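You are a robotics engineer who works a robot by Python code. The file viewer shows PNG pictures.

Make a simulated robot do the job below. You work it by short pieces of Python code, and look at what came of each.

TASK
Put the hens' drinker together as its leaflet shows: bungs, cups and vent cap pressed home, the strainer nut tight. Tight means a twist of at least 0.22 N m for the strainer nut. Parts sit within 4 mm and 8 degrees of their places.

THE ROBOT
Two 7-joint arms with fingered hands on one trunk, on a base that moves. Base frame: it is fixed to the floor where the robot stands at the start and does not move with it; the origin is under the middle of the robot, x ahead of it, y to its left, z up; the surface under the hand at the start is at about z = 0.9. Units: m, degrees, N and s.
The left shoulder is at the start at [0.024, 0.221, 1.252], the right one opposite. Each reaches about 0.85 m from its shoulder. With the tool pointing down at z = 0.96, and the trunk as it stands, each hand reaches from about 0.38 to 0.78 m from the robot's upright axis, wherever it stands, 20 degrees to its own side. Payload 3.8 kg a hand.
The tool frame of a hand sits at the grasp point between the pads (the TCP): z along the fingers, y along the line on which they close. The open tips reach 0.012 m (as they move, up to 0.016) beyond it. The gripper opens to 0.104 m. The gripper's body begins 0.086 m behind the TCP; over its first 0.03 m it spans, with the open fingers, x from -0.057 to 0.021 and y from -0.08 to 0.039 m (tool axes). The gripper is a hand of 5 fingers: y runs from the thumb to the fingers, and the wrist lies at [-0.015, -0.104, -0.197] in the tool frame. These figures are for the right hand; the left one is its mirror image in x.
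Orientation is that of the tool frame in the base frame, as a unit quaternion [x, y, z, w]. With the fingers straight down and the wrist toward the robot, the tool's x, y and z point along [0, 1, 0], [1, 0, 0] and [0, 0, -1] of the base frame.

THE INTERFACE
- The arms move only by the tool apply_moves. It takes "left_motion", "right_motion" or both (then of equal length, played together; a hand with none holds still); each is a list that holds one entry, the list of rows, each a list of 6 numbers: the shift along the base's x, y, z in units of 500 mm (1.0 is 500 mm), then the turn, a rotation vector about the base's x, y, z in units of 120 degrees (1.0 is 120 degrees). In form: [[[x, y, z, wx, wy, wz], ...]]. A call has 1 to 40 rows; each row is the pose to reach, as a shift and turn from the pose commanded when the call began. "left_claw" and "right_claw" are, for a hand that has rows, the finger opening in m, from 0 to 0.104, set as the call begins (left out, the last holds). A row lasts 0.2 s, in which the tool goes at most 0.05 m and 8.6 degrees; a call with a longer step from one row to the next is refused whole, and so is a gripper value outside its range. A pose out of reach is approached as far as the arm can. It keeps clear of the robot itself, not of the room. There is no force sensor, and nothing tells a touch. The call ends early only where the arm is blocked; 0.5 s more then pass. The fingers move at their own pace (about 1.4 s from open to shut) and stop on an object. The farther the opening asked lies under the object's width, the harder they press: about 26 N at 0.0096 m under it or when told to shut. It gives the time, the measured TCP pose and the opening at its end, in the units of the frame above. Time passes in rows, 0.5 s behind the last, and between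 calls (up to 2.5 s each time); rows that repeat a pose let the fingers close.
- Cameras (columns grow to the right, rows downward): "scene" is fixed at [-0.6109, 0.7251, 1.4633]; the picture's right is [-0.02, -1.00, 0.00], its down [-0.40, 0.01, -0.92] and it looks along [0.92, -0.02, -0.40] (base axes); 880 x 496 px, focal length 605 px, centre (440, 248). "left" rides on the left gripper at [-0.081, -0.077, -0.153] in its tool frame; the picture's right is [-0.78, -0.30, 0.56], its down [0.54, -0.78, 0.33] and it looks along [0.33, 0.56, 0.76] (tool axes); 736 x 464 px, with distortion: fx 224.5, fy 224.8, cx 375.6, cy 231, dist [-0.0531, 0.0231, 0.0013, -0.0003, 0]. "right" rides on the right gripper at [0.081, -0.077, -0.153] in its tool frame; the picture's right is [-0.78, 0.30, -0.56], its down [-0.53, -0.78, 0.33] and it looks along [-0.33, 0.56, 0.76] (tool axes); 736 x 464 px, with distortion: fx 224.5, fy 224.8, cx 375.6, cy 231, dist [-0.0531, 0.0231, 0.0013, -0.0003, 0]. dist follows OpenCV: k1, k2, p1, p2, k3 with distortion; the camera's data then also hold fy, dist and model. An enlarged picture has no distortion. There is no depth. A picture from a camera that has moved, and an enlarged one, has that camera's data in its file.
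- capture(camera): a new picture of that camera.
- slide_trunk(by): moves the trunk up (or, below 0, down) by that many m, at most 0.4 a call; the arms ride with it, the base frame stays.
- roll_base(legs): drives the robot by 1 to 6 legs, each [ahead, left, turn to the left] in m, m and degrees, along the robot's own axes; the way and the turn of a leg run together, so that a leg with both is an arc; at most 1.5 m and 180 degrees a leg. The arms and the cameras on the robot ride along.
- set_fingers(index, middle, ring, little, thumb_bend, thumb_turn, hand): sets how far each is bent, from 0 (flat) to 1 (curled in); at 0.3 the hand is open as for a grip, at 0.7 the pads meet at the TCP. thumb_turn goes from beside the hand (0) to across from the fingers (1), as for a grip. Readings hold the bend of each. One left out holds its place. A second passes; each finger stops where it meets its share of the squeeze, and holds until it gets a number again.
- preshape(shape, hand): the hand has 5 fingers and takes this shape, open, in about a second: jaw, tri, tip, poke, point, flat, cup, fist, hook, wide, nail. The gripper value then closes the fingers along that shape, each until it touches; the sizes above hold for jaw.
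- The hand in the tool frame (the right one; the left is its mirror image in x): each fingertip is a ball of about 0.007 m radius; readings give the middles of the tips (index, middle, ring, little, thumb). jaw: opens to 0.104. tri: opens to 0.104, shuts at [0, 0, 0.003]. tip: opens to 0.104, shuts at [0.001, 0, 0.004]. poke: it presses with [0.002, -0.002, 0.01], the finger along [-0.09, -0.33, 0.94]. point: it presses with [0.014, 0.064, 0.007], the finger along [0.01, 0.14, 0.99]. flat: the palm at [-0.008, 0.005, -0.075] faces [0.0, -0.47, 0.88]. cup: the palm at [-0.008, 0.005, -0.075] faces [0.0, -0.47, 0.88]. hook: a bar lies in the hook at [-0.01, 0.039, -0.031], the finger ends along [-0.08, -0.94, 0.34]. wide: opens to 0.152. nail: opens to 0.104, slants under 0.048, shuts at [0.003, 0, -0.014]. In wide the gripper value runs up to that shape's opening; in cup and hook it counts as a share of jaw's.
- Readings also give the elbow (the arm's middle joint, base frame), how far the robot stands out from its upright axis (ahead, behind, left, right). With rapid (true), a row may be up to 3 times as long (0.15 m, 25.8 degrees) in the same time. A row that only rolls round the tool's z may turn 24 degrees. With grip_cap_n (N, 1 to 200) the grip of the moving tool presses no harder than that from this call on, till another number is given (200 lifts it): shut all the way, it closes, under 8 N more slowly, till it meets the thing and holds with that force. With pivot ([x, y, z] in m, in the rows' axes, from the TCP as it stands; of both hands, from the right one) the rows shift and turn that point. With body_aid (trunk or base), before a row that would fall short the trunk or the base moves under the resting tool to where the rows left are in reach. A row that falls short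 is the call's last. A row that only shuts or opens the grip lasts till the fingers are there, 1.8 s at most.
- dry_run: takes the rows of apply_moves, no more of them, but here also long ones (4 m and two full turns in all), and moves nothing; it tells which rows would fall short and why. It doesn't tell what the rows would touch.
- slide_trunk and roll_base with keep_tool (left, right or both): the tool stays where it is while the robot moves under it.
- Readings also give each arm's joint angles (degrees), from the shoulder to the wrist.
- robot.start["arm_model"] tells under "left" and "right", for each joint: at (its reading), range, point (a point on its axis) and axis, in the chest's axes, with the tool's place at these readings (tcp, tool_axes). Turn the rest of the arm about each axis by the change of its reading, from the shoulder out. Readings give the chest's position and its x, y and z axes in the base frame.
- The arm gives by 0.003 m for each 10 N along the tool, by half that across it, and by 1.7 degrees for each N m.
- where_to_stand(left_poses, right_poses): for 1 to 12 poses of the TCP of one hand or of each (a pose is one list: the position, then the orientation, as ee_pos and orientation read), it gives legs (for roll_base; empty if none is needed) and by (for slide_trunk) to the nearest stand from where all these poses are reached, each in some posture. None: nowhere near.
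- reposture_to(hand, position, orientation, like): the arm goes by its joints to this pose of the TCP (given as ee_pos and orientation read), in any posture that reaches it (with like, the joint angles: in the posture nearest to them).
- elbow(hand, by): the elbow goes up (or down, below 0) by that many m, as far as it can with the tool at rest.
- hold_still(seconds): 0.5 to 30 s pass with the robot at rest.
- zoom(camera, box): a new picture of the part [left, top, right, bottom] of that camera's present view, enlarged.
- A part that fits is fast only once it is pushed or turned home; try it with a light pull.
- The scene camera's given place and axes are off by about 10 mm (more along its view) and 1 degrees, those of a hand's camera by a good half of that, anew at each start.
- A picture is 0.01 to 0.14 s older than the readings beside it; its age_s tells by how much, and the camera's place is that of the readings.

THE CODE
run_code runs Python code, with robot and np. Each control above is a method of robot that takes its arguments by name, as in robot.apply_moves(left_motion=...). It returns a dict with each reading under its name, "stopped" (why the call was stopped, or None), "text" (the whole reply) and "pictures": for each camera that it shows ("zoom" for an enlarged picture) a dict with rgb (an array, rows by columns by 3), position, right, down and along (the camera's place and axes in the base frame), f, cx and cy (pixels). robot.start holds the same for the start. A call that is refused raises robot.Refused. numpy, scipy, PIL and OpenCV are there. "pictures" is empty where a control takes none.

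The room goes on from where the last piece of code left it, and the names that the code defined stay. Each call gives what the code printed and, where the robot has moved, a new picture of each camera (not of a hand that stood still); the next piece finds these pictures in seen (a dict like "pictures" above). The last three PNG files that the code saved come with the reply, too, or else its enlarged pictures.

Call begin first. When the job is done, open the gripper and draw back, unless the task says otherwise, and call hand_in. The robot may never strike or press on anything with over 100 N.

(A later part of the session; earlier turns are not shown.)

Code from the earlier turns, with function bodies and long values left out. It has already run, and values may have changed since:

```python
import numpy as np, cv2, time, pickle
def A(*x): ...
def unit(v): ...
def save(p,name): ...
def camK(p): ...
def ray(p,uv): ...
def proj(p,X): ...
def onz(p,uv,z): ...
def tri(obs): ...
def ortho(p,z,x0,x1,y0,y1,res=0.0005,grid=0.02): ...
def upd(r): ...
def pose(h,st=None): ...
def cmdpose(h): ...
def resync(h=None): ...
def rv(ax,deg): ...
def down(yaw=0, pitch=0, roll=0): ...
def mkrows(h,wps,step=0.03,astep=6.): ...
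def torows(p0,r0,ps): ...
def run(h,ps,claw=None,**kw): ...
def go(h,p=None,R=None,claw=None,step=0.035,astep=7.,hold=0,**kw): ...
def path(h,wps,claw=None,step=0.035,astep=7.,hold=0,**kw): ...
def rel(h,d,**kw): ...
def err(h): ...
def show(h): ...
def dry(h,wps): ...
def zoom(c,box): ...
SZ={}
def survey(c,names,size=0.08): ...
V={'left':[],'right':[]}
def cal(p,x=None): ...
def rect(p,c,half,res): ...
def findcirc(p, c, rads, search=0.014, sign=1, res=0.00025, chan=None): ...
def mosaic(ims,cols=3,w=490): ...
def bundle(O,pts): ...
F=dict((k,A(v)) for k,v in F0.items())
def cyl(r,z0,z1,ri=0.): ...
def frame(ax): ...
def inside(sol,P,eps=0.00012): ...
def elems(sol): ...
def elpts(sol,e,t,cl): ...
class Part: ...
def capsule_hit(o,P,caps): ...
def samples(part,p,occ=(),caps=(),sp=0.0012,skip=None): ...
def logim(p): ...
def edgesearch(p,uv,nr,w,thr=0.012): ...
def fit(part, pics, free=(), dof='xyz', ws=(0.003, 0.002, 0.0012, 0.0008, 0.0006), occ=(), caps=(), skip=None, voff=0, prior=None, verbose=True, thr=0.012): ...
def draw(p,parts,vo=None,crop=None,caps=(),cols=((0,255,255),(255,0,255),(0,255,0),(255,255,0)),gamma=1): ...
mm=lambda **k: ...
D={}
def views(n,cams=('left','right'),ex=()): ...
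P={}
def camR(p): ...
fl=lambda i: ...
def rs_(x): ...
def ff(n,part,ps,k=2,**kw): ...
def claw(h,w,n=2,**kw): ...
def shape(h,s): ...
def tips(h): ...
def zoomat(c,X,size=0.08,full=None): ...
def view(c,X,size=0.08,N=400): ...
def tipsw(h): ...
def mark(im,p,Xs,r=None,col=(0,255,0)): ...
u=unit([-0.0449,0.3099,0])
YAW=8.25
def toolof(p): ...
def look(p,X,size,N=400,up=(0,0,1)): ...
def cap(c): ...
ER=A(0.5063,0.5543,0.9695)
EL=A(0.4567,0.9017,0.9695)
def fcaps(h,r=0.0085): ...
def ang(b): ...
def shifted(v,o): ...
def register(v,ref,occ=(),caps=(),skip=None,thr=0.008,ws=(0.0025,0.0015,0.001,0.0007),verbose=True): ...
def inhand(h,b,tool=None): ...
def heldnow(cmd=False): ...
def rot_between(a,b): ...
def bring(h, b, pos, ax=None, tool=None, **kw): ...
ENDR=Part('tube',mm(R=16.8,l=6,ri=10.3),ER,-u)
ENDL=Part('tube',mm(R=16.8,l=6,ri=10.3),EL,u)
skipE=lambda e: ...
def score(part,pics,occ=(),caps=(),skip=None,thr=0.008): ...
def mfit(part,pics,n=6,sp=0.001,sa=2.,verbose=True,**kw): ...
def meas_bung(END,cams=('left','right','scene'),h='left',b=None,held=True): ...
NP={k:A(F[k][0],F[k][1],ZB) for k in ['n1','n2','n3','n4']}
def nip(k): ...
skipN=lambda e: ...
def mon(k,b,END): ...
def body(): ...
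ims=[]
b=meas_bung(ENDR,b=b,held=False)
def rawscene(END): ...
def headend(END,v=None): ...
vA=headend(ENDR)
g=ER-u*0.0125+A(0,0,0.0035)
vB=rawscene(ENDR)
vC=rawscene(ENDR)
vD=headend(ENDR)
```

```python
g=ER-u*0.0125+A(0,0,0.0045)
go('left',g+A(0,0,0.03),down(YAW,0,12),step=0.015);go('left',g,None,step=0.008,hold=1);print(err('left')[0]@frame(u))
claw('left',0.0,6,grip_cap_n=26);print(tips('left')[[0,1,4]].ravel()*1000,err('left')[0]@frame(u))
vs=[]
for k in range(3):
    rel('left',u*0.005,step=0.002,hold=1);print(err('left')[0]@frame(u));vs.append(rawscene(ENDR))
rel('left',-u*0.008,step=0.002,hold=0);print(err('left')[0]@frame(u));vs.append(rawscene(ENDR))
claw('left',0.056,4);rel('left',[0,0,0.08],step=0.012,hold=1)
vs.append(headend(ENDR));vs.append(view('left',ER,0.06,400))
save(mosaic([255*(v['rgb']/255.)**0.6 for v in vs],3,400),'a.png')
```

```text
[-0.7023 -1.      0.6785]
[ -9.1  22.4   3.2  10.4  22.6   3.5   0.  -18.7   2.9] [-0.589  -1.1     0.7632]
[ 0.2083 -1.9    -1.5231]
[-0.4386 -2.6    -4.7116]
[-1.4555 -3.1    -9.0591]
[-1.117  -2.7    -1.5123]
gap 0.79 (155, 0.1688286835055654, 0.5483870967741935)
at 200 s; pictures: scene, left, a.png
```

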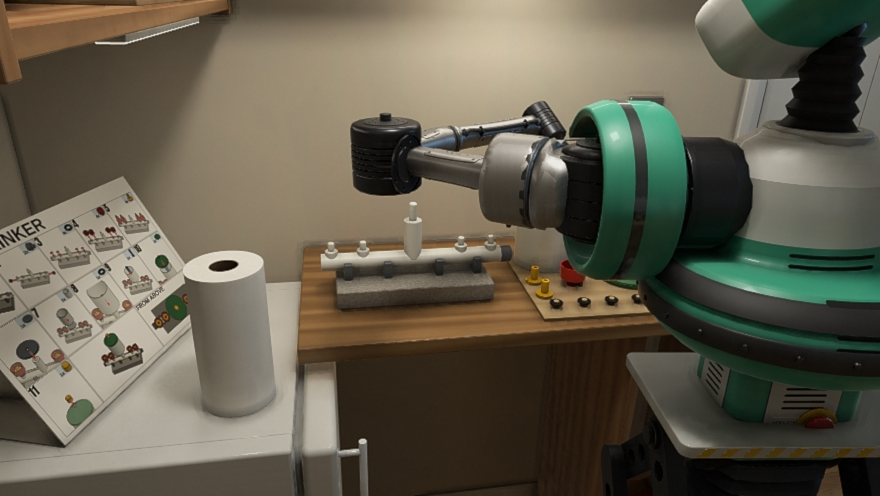

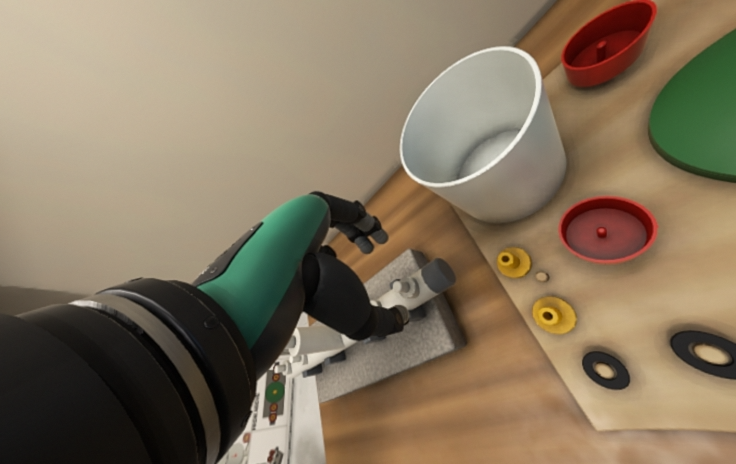

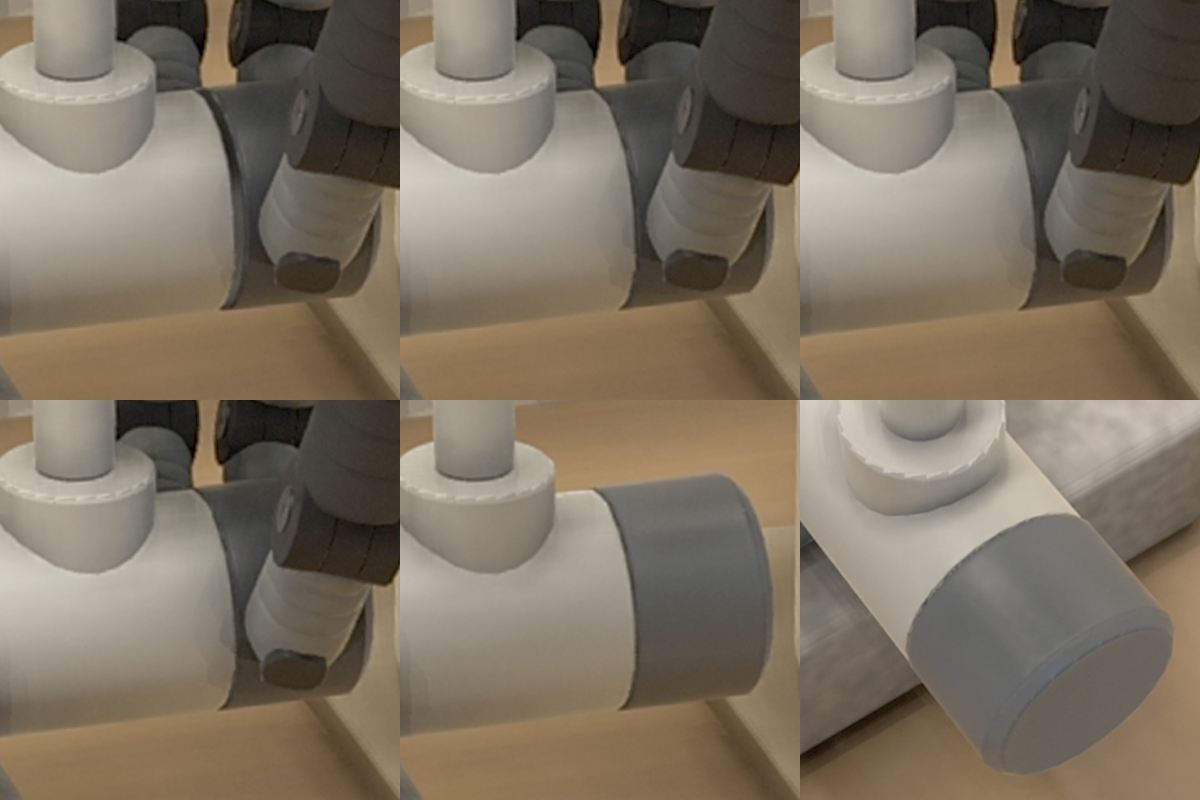

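```python
RPARK=([0.48,-0.12,1.15],down(20,70))
r=go('right',*RPARK);show('right')
B=Part('bung',D['bung'],[0.4302,0.1926,0.9245],-u)
def hover_pick(h,part,gfun,R,w,hz=(0.035,0.012),size=0.06,off=A(0,0,0),dof='xy',**kw):
    g=gfun(part);ims=[]
    for z in hz:
        if z==hz[0]: go(h,g+A(0,0,z),R,claw=w,step=0.02,hold=1)
        else: rel(h,d+A(0,0,z),step=0.01,hold=1)
        v=view(h,part.pos+off,size);part=mfit(part,[v],n=4,dof=dof,caps=fcaps(h),**kw);g=gfun(part);d=g-v['tool'][0];ims.append(draw(v,part,gamma=0.6))
    rel(h,d,step=0.005,hold=1)
    v=view(h,part.pos+off,size);part=mfit(part,[v],n=3,dof=dof,caps=fcaps(h),**kw);d=gfun(part)-v['tool'][0];ims.append(draw(v,part,gamma=0.6))
    print('left over',(d*1000).round(1),'err',err(h)[0].round(1))
    return part,d,ims
g=B.pos+u*0.0105
path('left',[(cmdpose('left')[0]+A(0,0,0.05),None),([0.44,0.40,1.11],down(YAW)),(g+A(0,0,0.12),None)])
B,d,ims=hover_pick('left',B,lambda b:b.pos-b.ax*0.0103+A(0,0,0.004),down(YAW),0.056)
save(mosaic(ims,3,400),'a.png');print(tips('left'))
```

```text
right pos [ 0.4792 -0.1205  1.1523] err mm [-0.8 -0.5  2.3] deg [-0.1  0.   0.3] w 0.1037 elb [-0.0347, -0.1291, 1.0645] q [-21.1, 43.2, 35.2, 108.5, -30.5, 30.2, 88.9]
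bung pos [0.4307 0.1945 0.9245] ax [ 0.143 -0.99  -0.   ] tilt 90.0 scores [np.float64(0.69), np.float64(0.69), np.float64(0.67), np.float64(0.34)] spread [0.0, 0.1, 2.5]
bung pos [0.4308 0.1944 0.9245] ax [ 0.143 -0.99  -0.   ] tilt 90.0 scores [np.float64(0.7), np.float64(0.69), np.float64(0.69), np.float64(0.69)] spread [0.0, 0.0, 0.0]
bung pos [0.4316 0.1938 0.9245] ax [ 0.143 -0.99  -0.   ] tilt 90.0 scores [np.float64(0.69), np.float64(0.69), np.float64(0.69)] spread [0.0, 0.0]
left over [ 0.4  0.4 -0.4] err [-0.2  1.   1.3]
[[-0.0086  0.0363  0.0039]
 [ 0.009   0.0354  0.0037]
 [ 0.0244 -0.0067 -0.0542]
 [ 0.036  -0.009  -0.0617]
 [-0.0002 -0.0359  0.0029]]
at 210 s; pictures: scene, right, left, a.png
```

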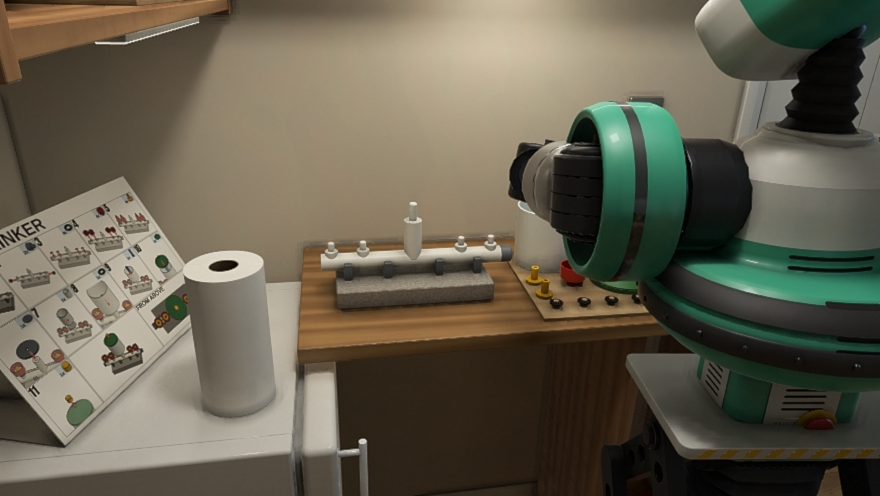

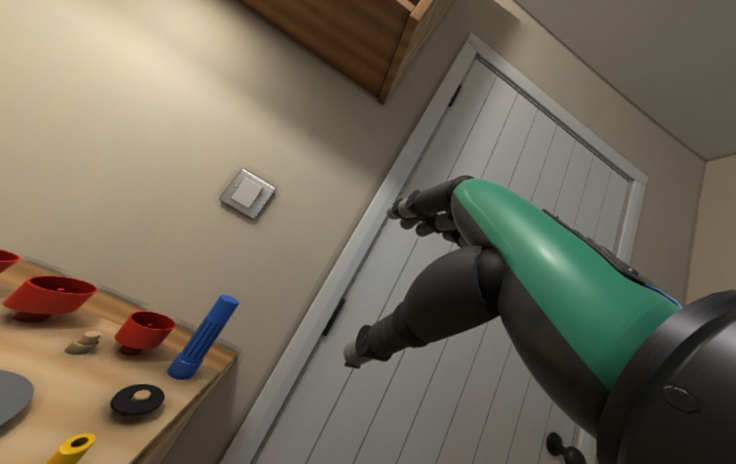

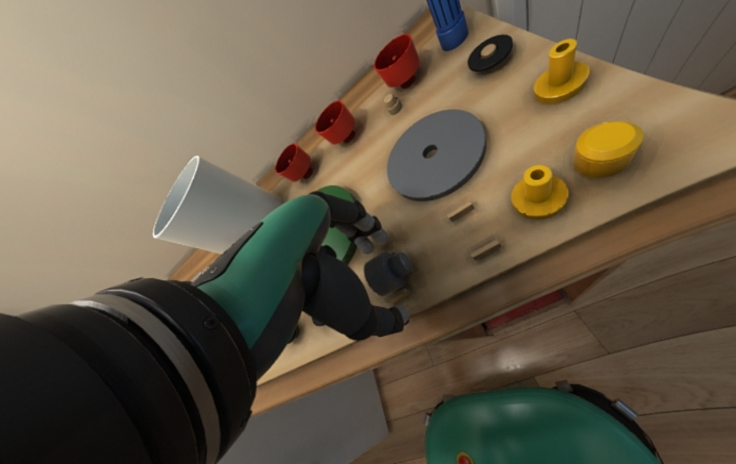

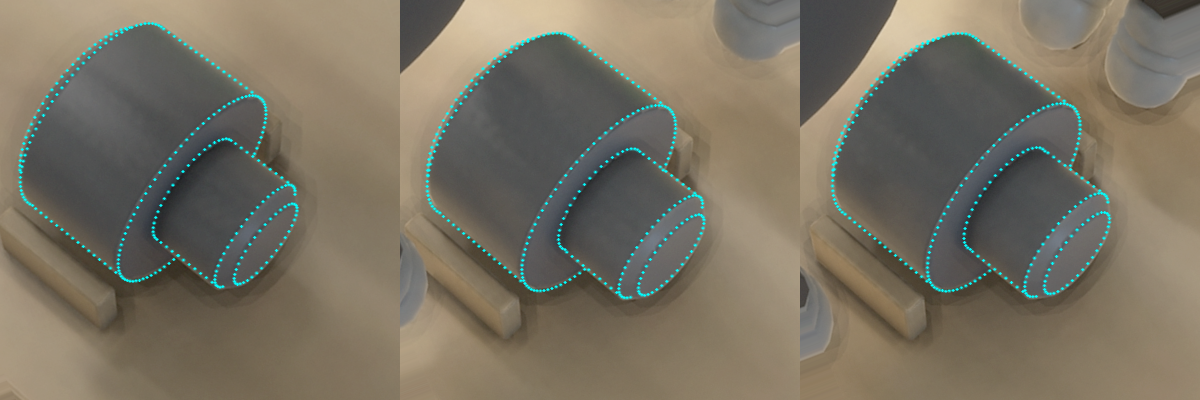

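```python
claw('left',0.0,6,grip_cap_n=22);print(tips('left')[[0,1,4]].ravel()*1000)
inhand('left',B)
rel('left',[0,0,0.03],step=0.008)
sf=cal(SZ['full']);print('roll top',tri([(sf,(224,266)),(cal(dict(robot.start['pictures']['scene'],cam='scene')),(224,266))]) if 0 else onz(sf,(238,397),0.88), 'top ray at x=.17',sf['position']+ray(sf,(224,266))*(0.17-sf['position'][0])/ray(sf,(224,266))[0])
pre=EL+u*(0.0103+0.014+0.012)+A(0,0,0.004)
path('left',[([0.43,0.22,1.10],None),([0.42,0.55,1.13],None),([0.40,0.85,1.13],None),(pre+A(0,0,0.12),None)],hold=0);show('left')
go('left',pre+A(0,0,0.02),None,step=0.02,hold=1);show('left')
b=meas_bung(ENDL,cams=('left','scene'))
```

```text
[ -9.2  19.8   4.9   9.2  21.9   3.5   1.1 -21.    2. ]
roll top [0.1587 0.9885 0.88  ] top ray at x=.17 [0.17   0.9885 1.0931]
left pos [0.4507 0.9368 1.0942] err mm [-0.8 -0.8  0.7] deg [ 0.2 -0.1 -0.2] w 0.0244 elb [0.0394, 0.8194, 1.2585] q [88.9, 92.6, -80.5, 76.6, 94.3, -59.0, -9.4]
left pos [0.4498 0.9371 0.9954] err mm [-1.7 -0.5  1.9] deg [ 0.2 -0.2 -0.1] w 0.0243 elb [0.0402, 0.821, 1.2538] q [79.3, 92.2, -88.2, 76.2, 100.3, -42.4, -11.8]
  reg scene [ 0.53 -1.02  0.89] n 56 med 0.11 inl 0.71
bung pos [0.4475 0.9265 0.9899] ax [ 0.071 -0.997  0.008] tilt 89.5 scores [np.float64(0.69), np.float64(0.68), np.float64(0.68), np.float64(0.53), np.float64(0.39), np.float64(0.38)] spread [0.1, 0.2, 1.9, 3.6, 4.6]
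yaw 4.1 pitch 0.5 tip offset (lat, vert, along) [  6.57 -20.53 -11.85] gap to shoulder 25.8 [[-0.0391 -0.5702 -0.2243]
 [ 0.0392  0.5702  0.2242]]
at 222 s; pictures: scene, left, a.png
```

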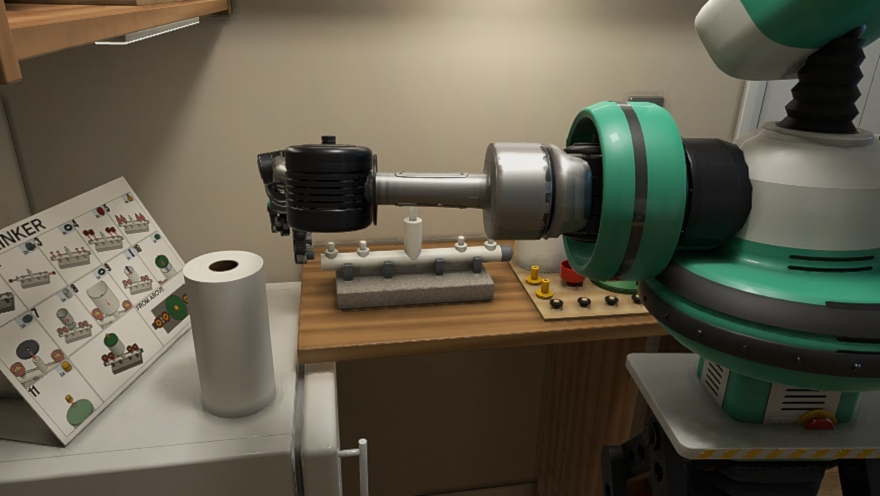

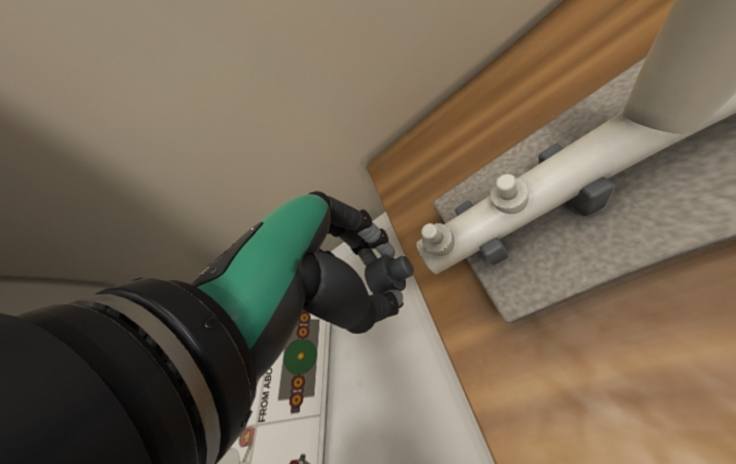

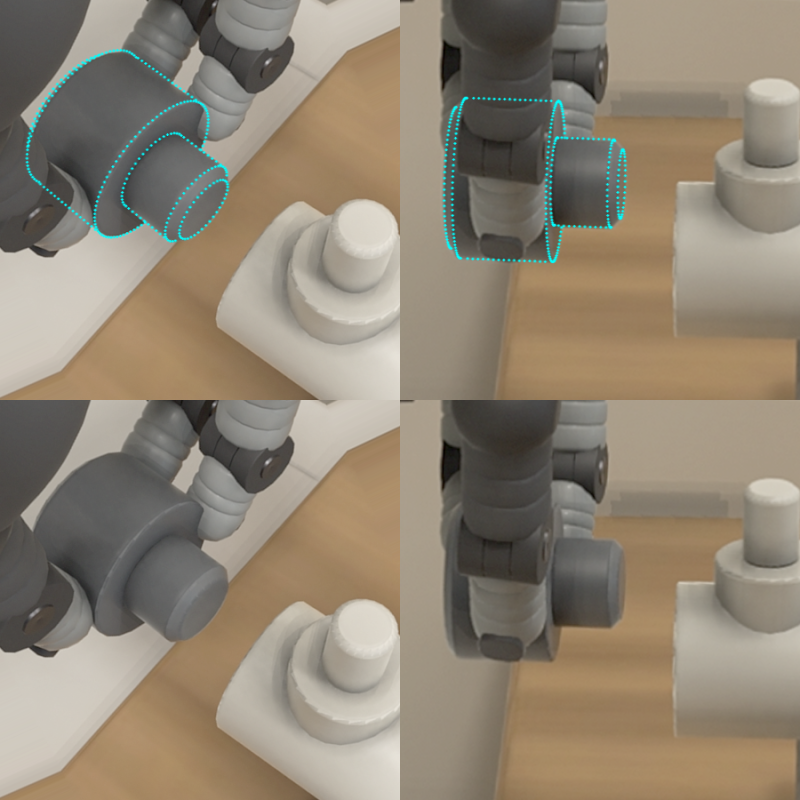

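```python
vL=view('left',NP['n4'],0.07,450);vS=view('scene',NP['n4'],0.07,450)
old=[look(cal(V['left'][i]['n4']),NP['n4'],0.07,450) for i in (9,10)]
n4=mfit(nip('n4'),[vL,vS]+old,n=3,dof='xyz',voff=0.001,skip=skipN);print(n4.vo*1000)
rv_=[shifted(v,o) for v,o in zip([vL,vS]+old,n4.vo)]
e=mfit(ENDL,rv_,n=3,dof='xyz',skip=skipE,occ=[Part('tube',mm(R=16.7,l=100,ri=0),EL-u*0.006,u)]);print((e.pos-n4.pos)*1000,(e.pos-n4.pos)@frame(u)*1000)
save(mosaic([draw(v,[n4,e],gamma=0.8) for v in rv_],4,380),'b.png')
print((ER-NP['n1'])@frame(u)*1000)
```

```text
stud pos [0.4598 0.8834 0.9918] ax [0. 0. 1.] tilt 0.0 scores [np.float64(0.69), np.float64(0.69), np.float64(0.69)] spread [0.0, 0.0]
[[-0.2148 -0.2248 -0.1086]
 [-0.2764  0.5448 -0.368 ]
 [ 0.1048 -0.3153 -0.1033]
 [ 0.3864 -0.0048  0.5797]]
tube pos [0.4569 0.9033 0.9677] ax [-0.143  0.99   0.   ] tilt 90.0 scores [np.float64(0.73), np.float64(0.73), np.float64(0.73)] spread [0.0, 0.0]
[ -2.8989  19.9191 -24.1045] [-0.0128 24.1045 20.1289]
[ -0.4625  23.3    -19.2324]
at 222 s; pictures: b.png
```

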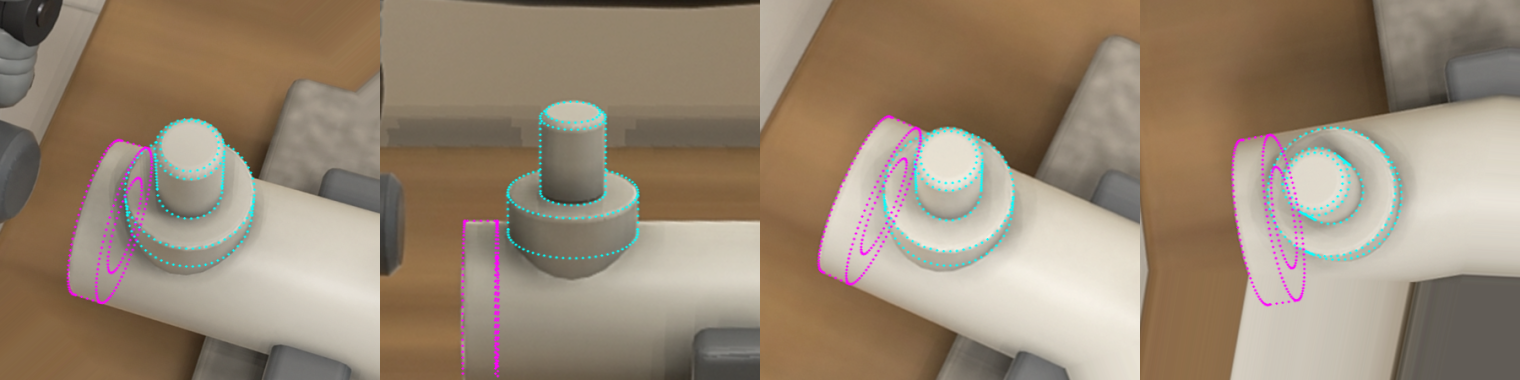

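```python
NP['n4']=A(0.4598,0.8834,0.992);EL=A(0.4569,0.9032,0.968);ENDL=Part('tube',mm(R=16.8,l=6,ri=10.3),EL,u)
def meas_bungL(b=None):
    b=b or heldnow();X=(b.pos+NP['n4'])/2;vs=[view(c,X,0.09,480) for c in ('left','scene')];cp=fcaps('left')
    vs=[register(v,nip('n4'),occ=[b],caps=cp,skip=skipN) for v in vs]
    b=mfit(b,vs,dof='xyzt',voff=0.0002,caps=cp,occ=[Part('tube',mm(R=17,l=100,ri=0),EL,u)])
    inhand('left',b);tip=b.pos+b.ax*0.014;e=(tip-EL)@frame(u)*1000
    print(ang(b),'tip offset (x, down, u)',e.round(2),'gap %.1f'%((b.pos-EL)@u*1000),'lag',(err('left')[0]@frame(u)).round(1))
    save(mosaic([draw(v,[b,ENDL],gamma=0.6) for v,o in zip(vs,b.vo)],len(vs),480),'a.png')
    return b
bring('left',b,EL+u*0.020,-u);b=meas_bungL()
bring('left',b,EL+u*0.017,-u);b=meas_bungL()
```

```text
reg left [ 0.14 -0.96 -0.75] n 160 med 0.11 inl 0.76
  reg scene [-0.19  0.58 -0.11] n 150 med 0.11 inl 0.73
bung pos [0.456  0.9243 0.9667] ax [ 0.126 -0.992 -0.003] tilt 90.2 scores [np.float64(0.64), np.float64(0.64), np.float64(0.63), np.float64(0.63), np.float64(0.63), np.float64(0.45)] spread [0.2, 0.2, 0.0, 0.3, 3.9]
yaw 7.3 pitch -0.2 tip offset (x, down, u) [1.91 1.37 7.04] gap 21.0 lag [-1.9 -1.3  0. ]
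  reg left [-1.58  0.22 -0.85] n 160 med 0.11 inl 0.74
  reg scene [-0.17  0.61 -0.05] n 151 med 0.12 inl 0.69
bung pos [0.4546 0.922  0.9674] ax [ 0.154 -0.988  0.007] tilt 89.6 scores [np.float64(0.66), np.float64(0.66), np.float64(0.65), np.float64(0.65), np.float64(0.65), np.float64(0.6)] spread [0.0, 0.0, 0.1, 0.1, 0.2]
yaw 8.8 pitch 0.4 tip offset (x, down, u) [0.58 0.46 4.93] gap 18.9 lag [-0.7 -1.   0.6]
at 224 s; pictures: scene, left, a.png
```

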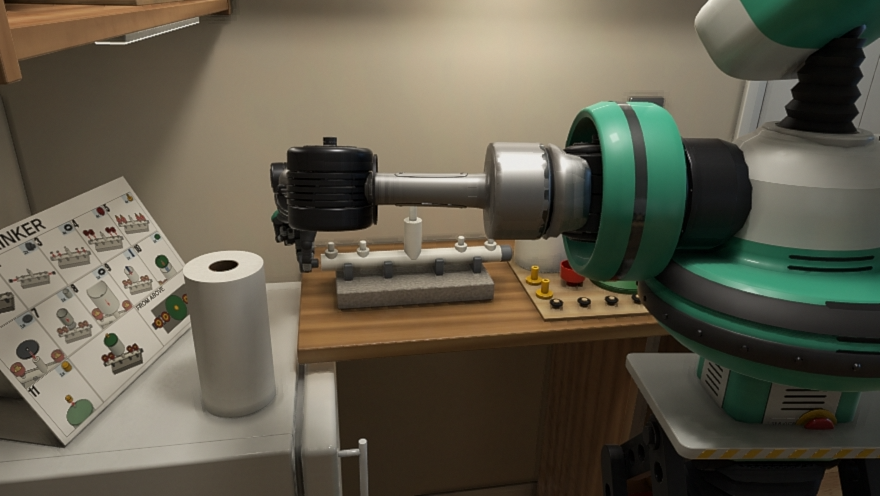

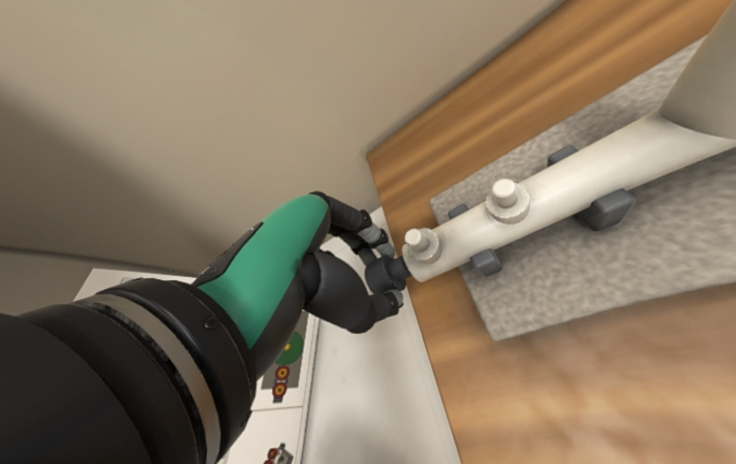

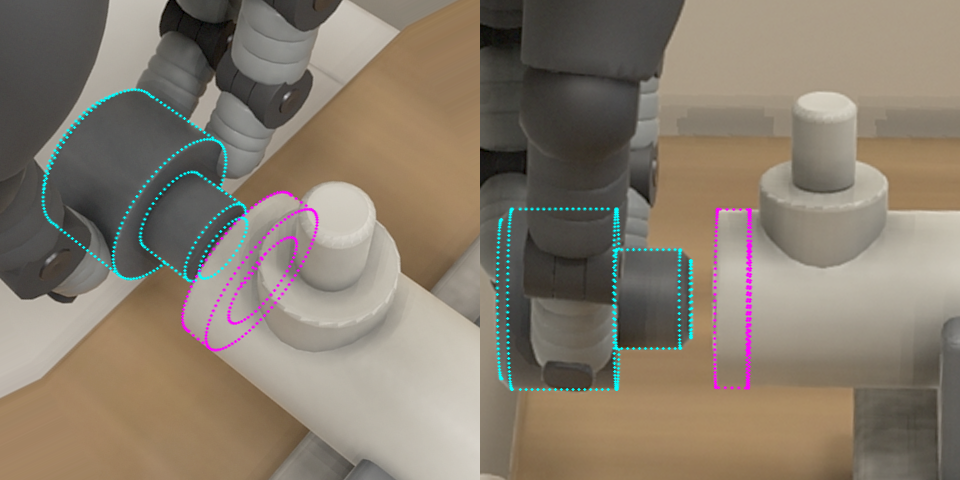

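```python
vs=[]
rel('left',-u*0.003+A(-0.0004,0,0.0003),step=0.002)
for k in range(5):
    rel('left',-u*0.0035,step=0.002,hold=0);print(k,(err('left')[0]@frame(u)).round(1),tips('left')[[0,1,4]].ravel()*1000)
    if k>=2: vs.append(rawscene(ENDL))
vs.append(view('left',EL,0.07,400))
save(mosaic([255*(v['rgb']/255.)**0.6 for v in vs],4,380),'a.png')
```

```text
0 [-1.1 -1.3 -0.4] [ -9.   19.    3.8   8.5  19.8   2.8   0.2 -23.8   2.6]
1 [ 0.2 -0.5  2.2] [ -9.   19.    3.8   8.5  19.8   2.8   0.2 -23.8   2.6]
2 [-0.7 -0.8  3.5] [ -9.   19.    3.8   9.8  20.8   2.9   0.9 -23.4   2.9]
3 [-1.  -0.9  4.2] [ -9.   19.    3.8   9.8  20.8   2.9   0.9 -23.4   2.9]
4 [-1.1 -1.4  6.8] [ -9.   19.    3.8   9.8  20.8   2.9   1.9 -21.5   3.1]
at 228 s; pictures: scene, left, a.png
```

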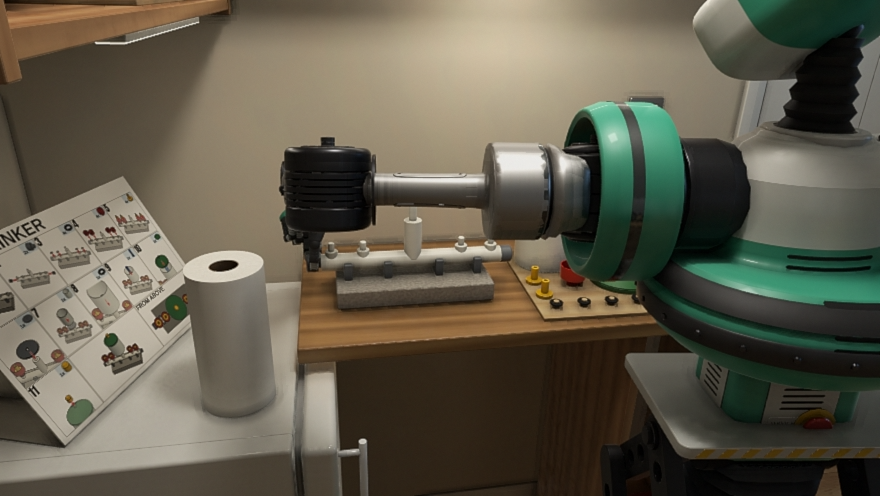

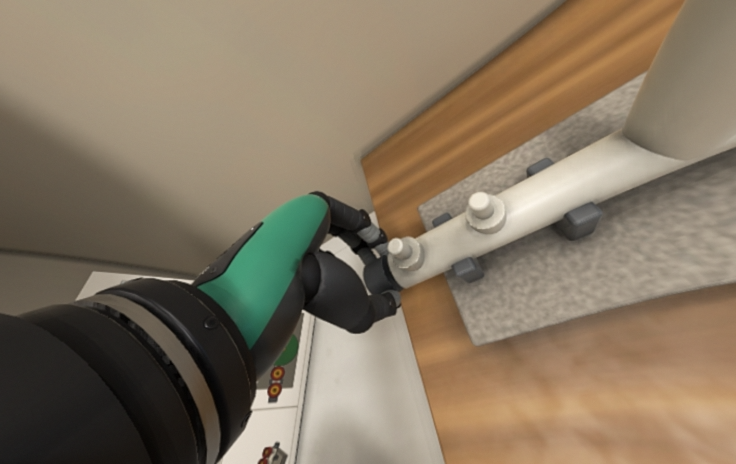

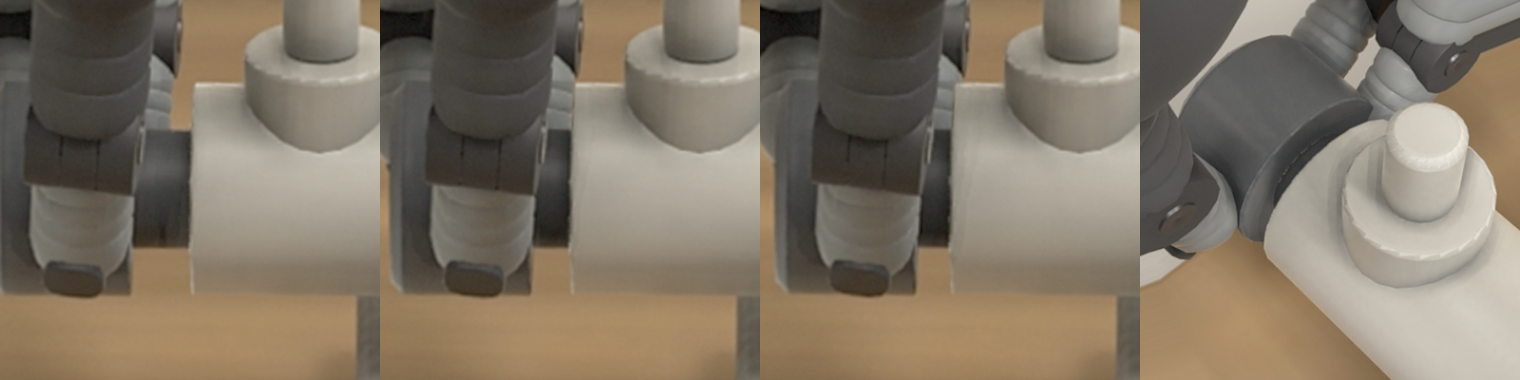

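```python
rel('left',u*0.004,step=0.002);claw('left',0.05,3)
g=EL+u*(0.005+0.0125)+A(0,0,0.0035)
rel('left',g-pose('left')[0],step=0.003,hold=1);print(pose('left')[0]-g)
claw('left',0.0,6,grip_cap_n=26);print(tips('left')[[0,1,4]].ravel()*1000,err('left')[0]@frame(u))
vs=[rawscene(ENDL)]
for k in range(5):
    rel('left',-u*0.0035,step=0.002,hold=0);print(k,(err('left')[0]@frame(u)).round(1),tips('left')[[0,1,4]].ravel()*1000)
    vs.append(rawscene(ENDL))
    if err('left')[0]@u>10.5: break
save(mosaic([255*(v['rgb']/255.)**0.6 for v in vs],3,380),'a.png')
```

```text
[-0.0006  0.0003 -0.001 ]
[ -8.5  21.2   4.7   8.5  21.1   3.6  -0.7 -21.3   3. ] [-1.5298 -0.8216  2.6975]
0 [-0.5 -1.   3.4] [ -9.6  19.4   4.1   8.5  21.1   3.6   1.6 -21.3   3.6]
1 [ 1.3 -0.8  7.1] [ -9.6  19.4   4.1   8.5  21.1   3.6   2.6 -21.2   2.8]
2 [-1.3 -0.1  6.3] [ -9.6  19.4   4.1   8.5  21.1   3.6   2.6 -21.2   2.8]
3 [-1.7 -0.2  9.4] [ -7.3  20.    3.9   8.5  21.1   3.6   1.1 -21.3   3.6]
4 [-1.6 -1.2 11. ] [ -7.3  20.    3.9   8.5  21.1   3.6   1.1 -21.3   3.6]
at 237 s; pictures: scene, left, a.png
```

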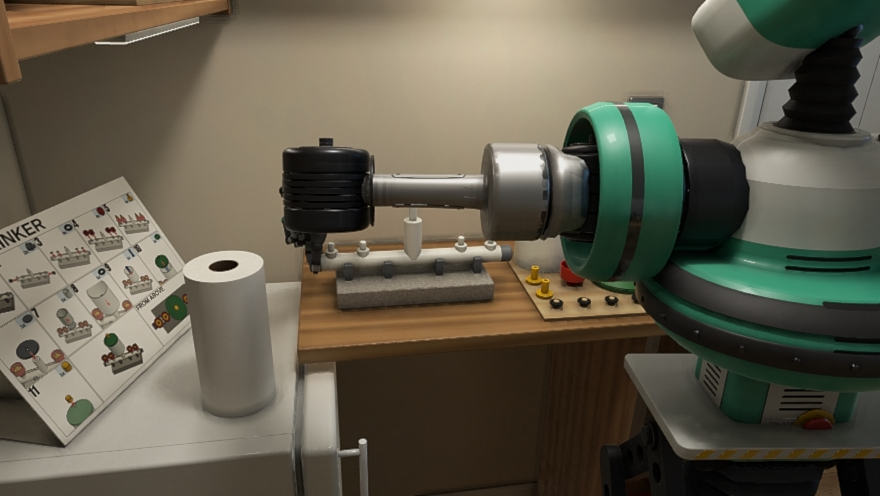

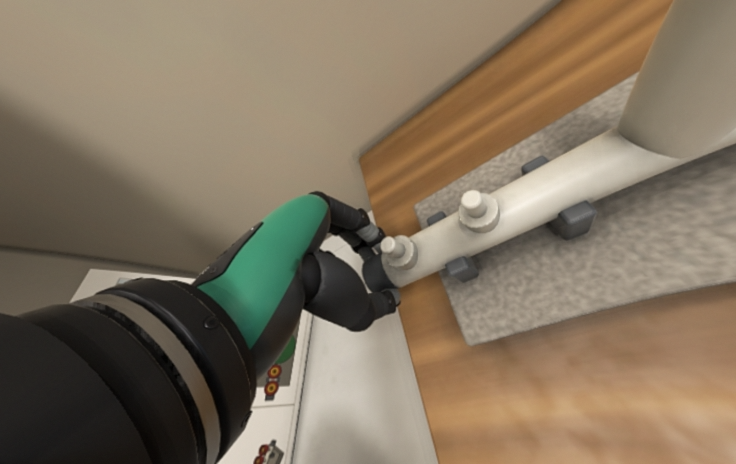

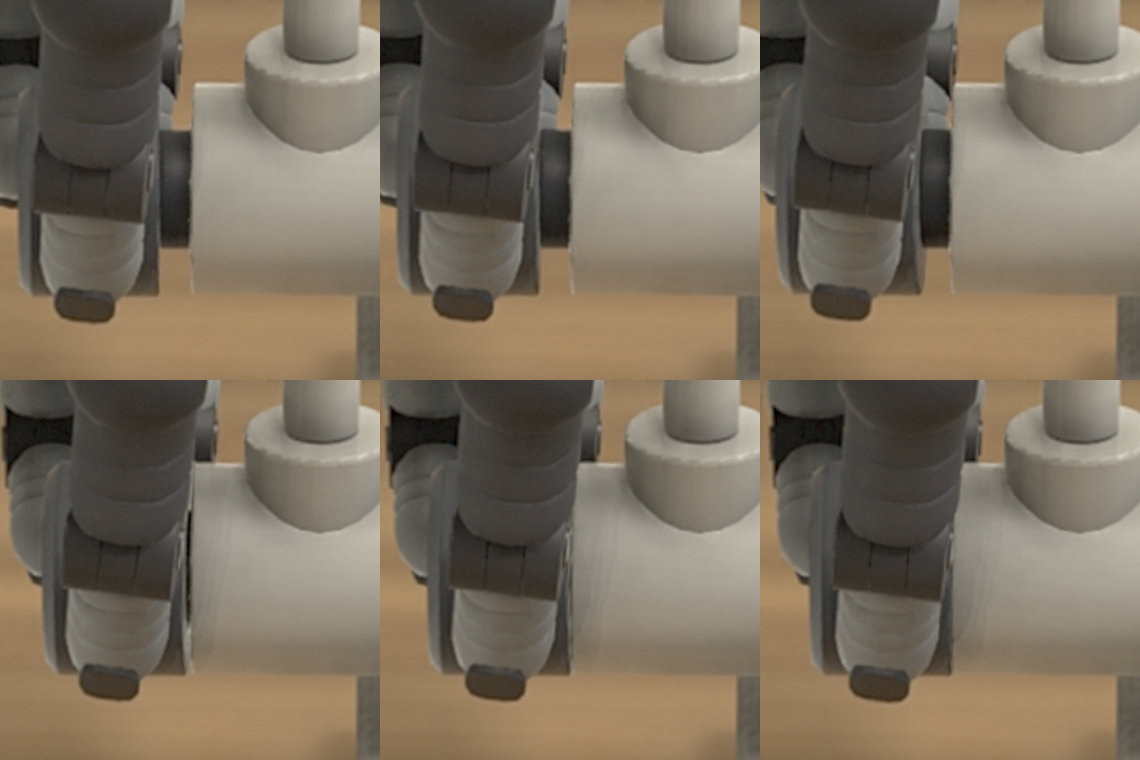

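```python
rel('left',u*0.007,step=0.002);print(err('left')[0]@frame(u))
claw('left',0.056,4);rel('left',[0,0,0.09],step=0.012,hold=1)
vs=[view('scene',EL,0.06),view('left',EL,0.06),view('scene',ER,0.06)]
save(mosaic([255*(v['rgb']/255.)**0.6 for v in vs],3,400),'a.png')
```

```text
[-0.6545 -0.3216  5.2903]
at 242 s; pictures: scene, right, left, a.png
```

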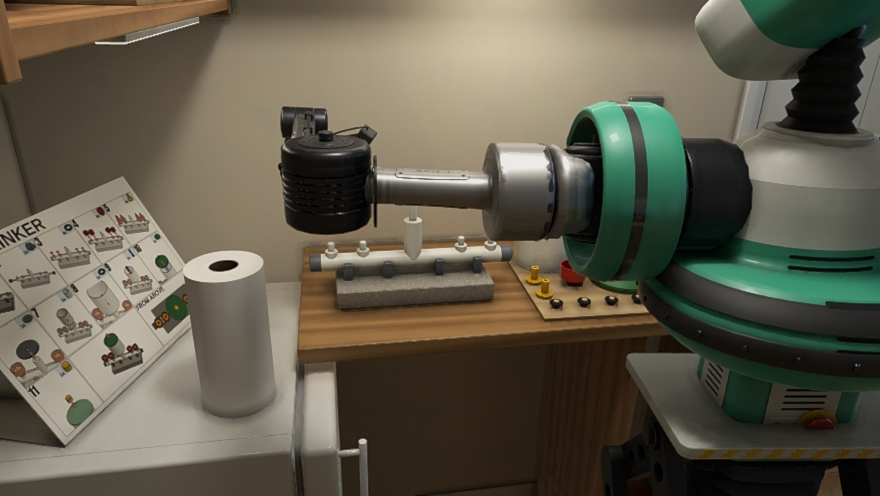

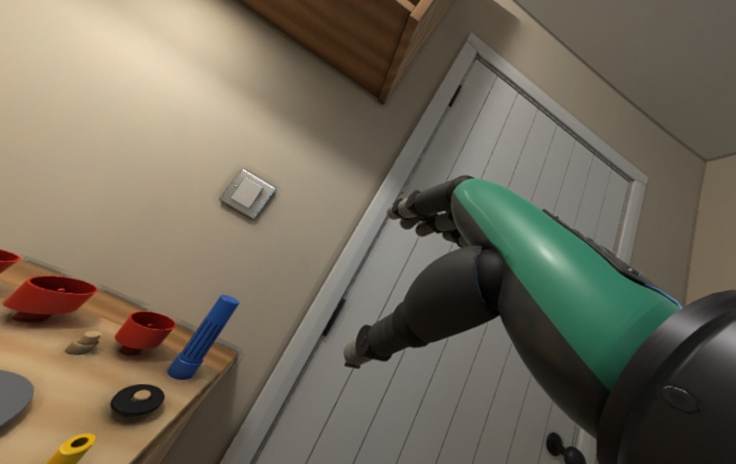

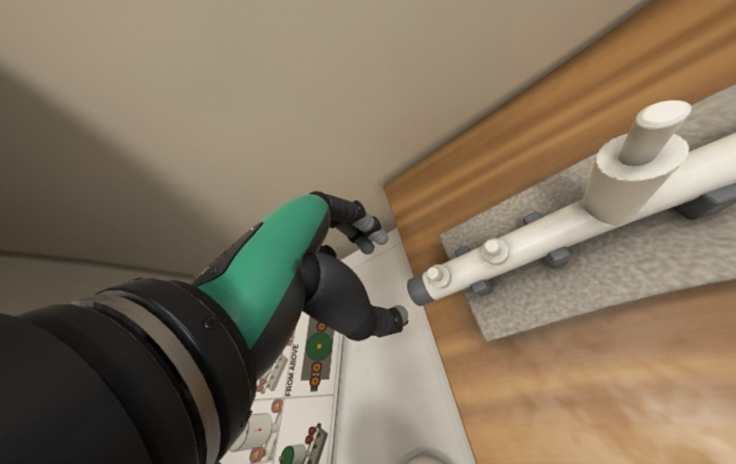

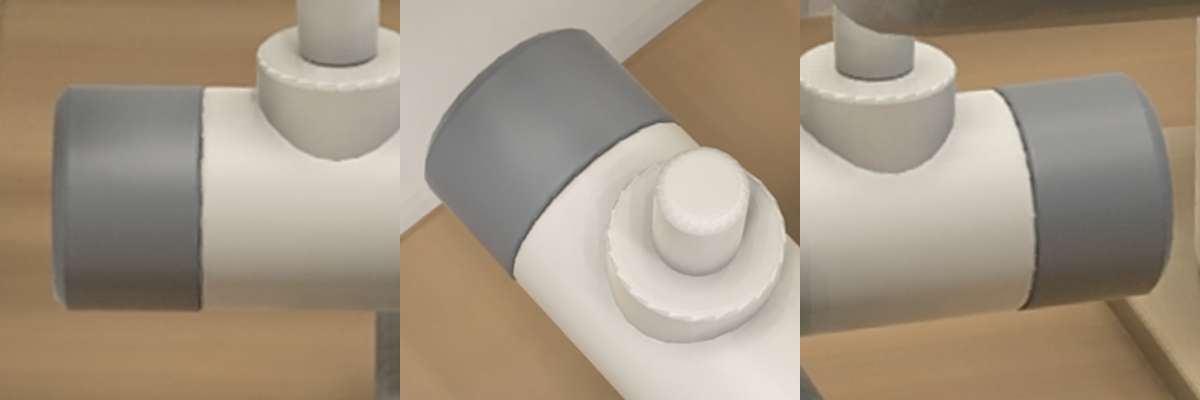

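```python
for k in ['n1','n2','n3','n4']:
    old=[look(cal(v[k]),NP[k],0.05,350) for c in V for v in V[c] if k in v and np.all((proj(cal(v[k]),NP[k])>40)&(proj(cal(v[k]),NP[k])<[690,420]))]
    if k in('n3','n4'): old.append(view('left',NP[k],0.05,350))
    q=mfit(nip(k),old,n=2,dof='xyz',voff=0.001,skip=skipN);print(len(old));P[k]=q
RS=A(0.4818,0.728,1.0485)
go('left',[0.42,0.85,1.15],down(YAW))
r=upd(robot.slide_trunk(by=0.06));resync();print(r['chest position'],r['robot x, y, heading']);show('left');show('right')
```

```text
stud pos [0.5044 0.5734 0.9926] ax [0. 0. 1.] tilt 0.0 scores [np.float64(0.57), np.float64(0.57)] spread [0.1]
8
stud pos [0.4955 0.6327 0.9921] ax [0. 0. 1.] tilt 0.0 scores [np.float64(0.6), np.float64(0.6)] spread [0.0]
4
stud pos [0.4684 0.8235 0.9909] ax [0. 0. 1.] tilt 0.0 scores [np.float64(0.7), np.float64(0.69)] spread [0.0]
4
stud pos [0.4597 0.8835 0.9909] ax [0. 0. 1.] tilt 0.0 scores [np.float64(0.69), np.float64(0.68)] spread [0.0]
3
[-0.0266, 0.3041, 1.3174] [-0.0002, 0.3058, -0.2]
left pos [0.4184 0.8497 1.2098] err mm [0. 0. 0.] deg [0. 0. 0.] w 0.056 elb [-0.0115, 0.8141, 1.3565] q [57.3, 102.8, -48.0, 98.7, 93.2, -61.3, 8.1]
right pos [ 0.4774 -0.121   1.2083] err mm [0. 0. 0.] deg [0. 0. 0.] w 0.1037 elb [-0.0461, -0.1487, 1.1508] q [-27.0, 50.1, 32.3, 106.8, -11.3, 27.3, 73.0]
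at 246 s; pictures: scene, right, left, 618_zoom.png, 620_zoom.png
```

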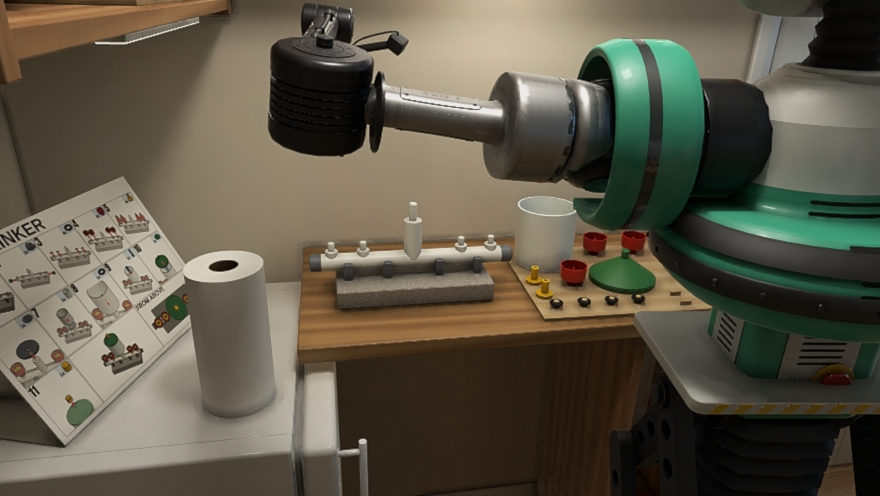

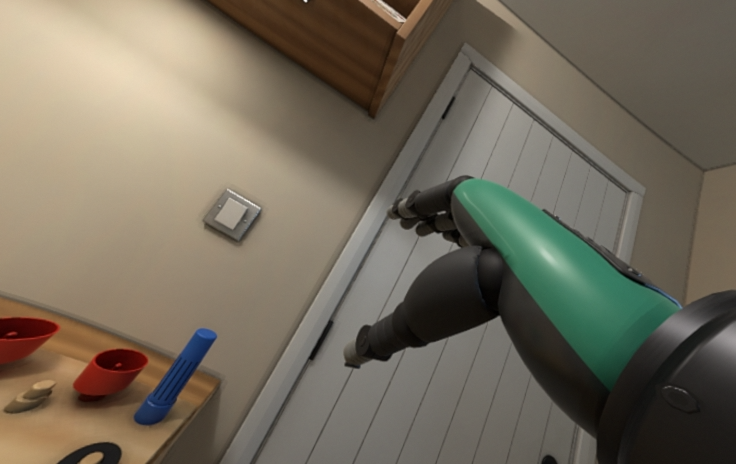

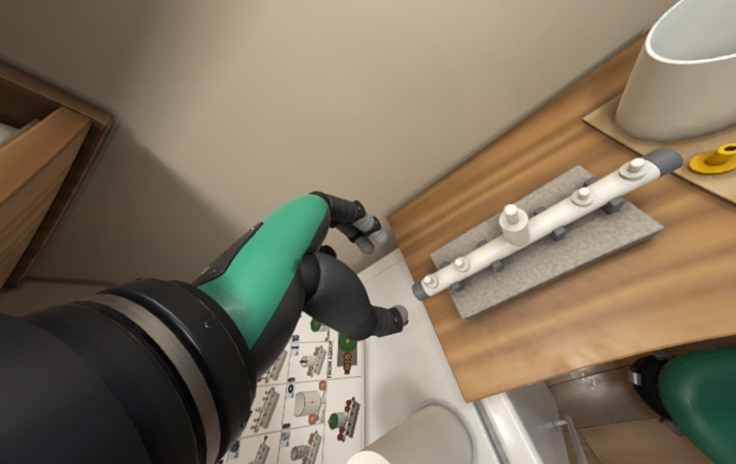

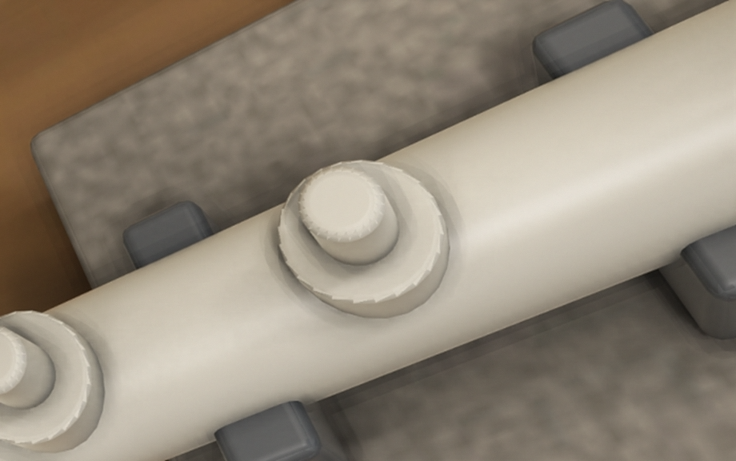

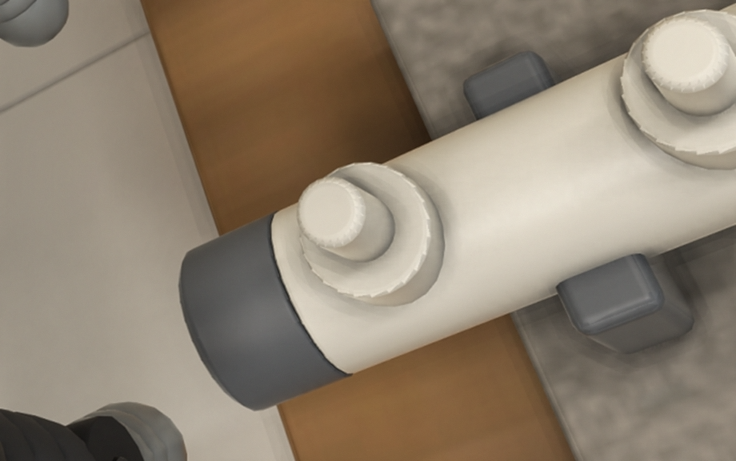

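```python
NP={k:A(*v,0.992) for k,v in dict(n1=(0.5043,0.5734),n2=(0.4956,0.6329),n3=(0.4684,0.8237),n4=(0.4597,0.8834)).items()}
def seal(k): return Part('ring',D['seal'],[F[k][0],F[k][1],0.9186])
skipS=lambda e:e==('c',0,0,'i')
def pick_seal(k,yaw):
    S_=seal(k);R=down(yaw)
    gf=lambda s:s.pos+A(0,0,-0.0012+0.0035)-R.apply([0,0.001,0])
    path('left',[([0.40,0.60,1.12],None),(gf(S_)+A(0,0,0.13),R)],claw=0.040)
    S_,d,ims=hover_pick('left',S_,gf,R,0.040,size=0.055,skip=skipS)
    return S_,d,ims
S_,d,ims=pick_seal('s2',YAW)
ims.append(view('scene',S_.pos,0.06)['rgb'])
claw('left',0.0,8,grip_cap_n=6);print(tips('left')[[0,1,4]].ravel()*1000,err('left')[0])
vs=[view('left',S_.pos,0.055),view('scene',S_.pos,0.06)]
save(mosaic(ims[-2:]+[255*(v['rgb']/255.)**0.6 for v in vs],4,380),'a.png')
```

```text
ring pos [0.4046 0.4028 0.9186] ax [0. 0. 1.] tilt 0.0 scores [np.float64(0.79), np.float64(0.79), np.float64(0.5), np.float64(0.46)] spread [0.0, 1.4, 1.2]
ring pos [0.4044 0.4043 0.9186] ax [0. 0. 1.] tilt 0.0 scores [np.float64(0.78), np.float64(0.78), np.float64(0.77), np.float64(0.36)] spread [0.0, 0.0, 1.1]
ring pos [0.405  0.4048 0.9186] ax [0. 0. 1.] tilt 0.0 scores [np.float64(0.82), np.float64(0.82), np.float64(0.82)] spread [0.0, 0.0]
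left over [1.  0.8 0.3] err [1.4 1.  0.6]
[ -8.2  14.9   3.8   9.3  16.    4.2   0.5 -19.1   2.8] [1.3729 1.0929 0.9693]
at 255 s; pictures: scene, left, a.png
```

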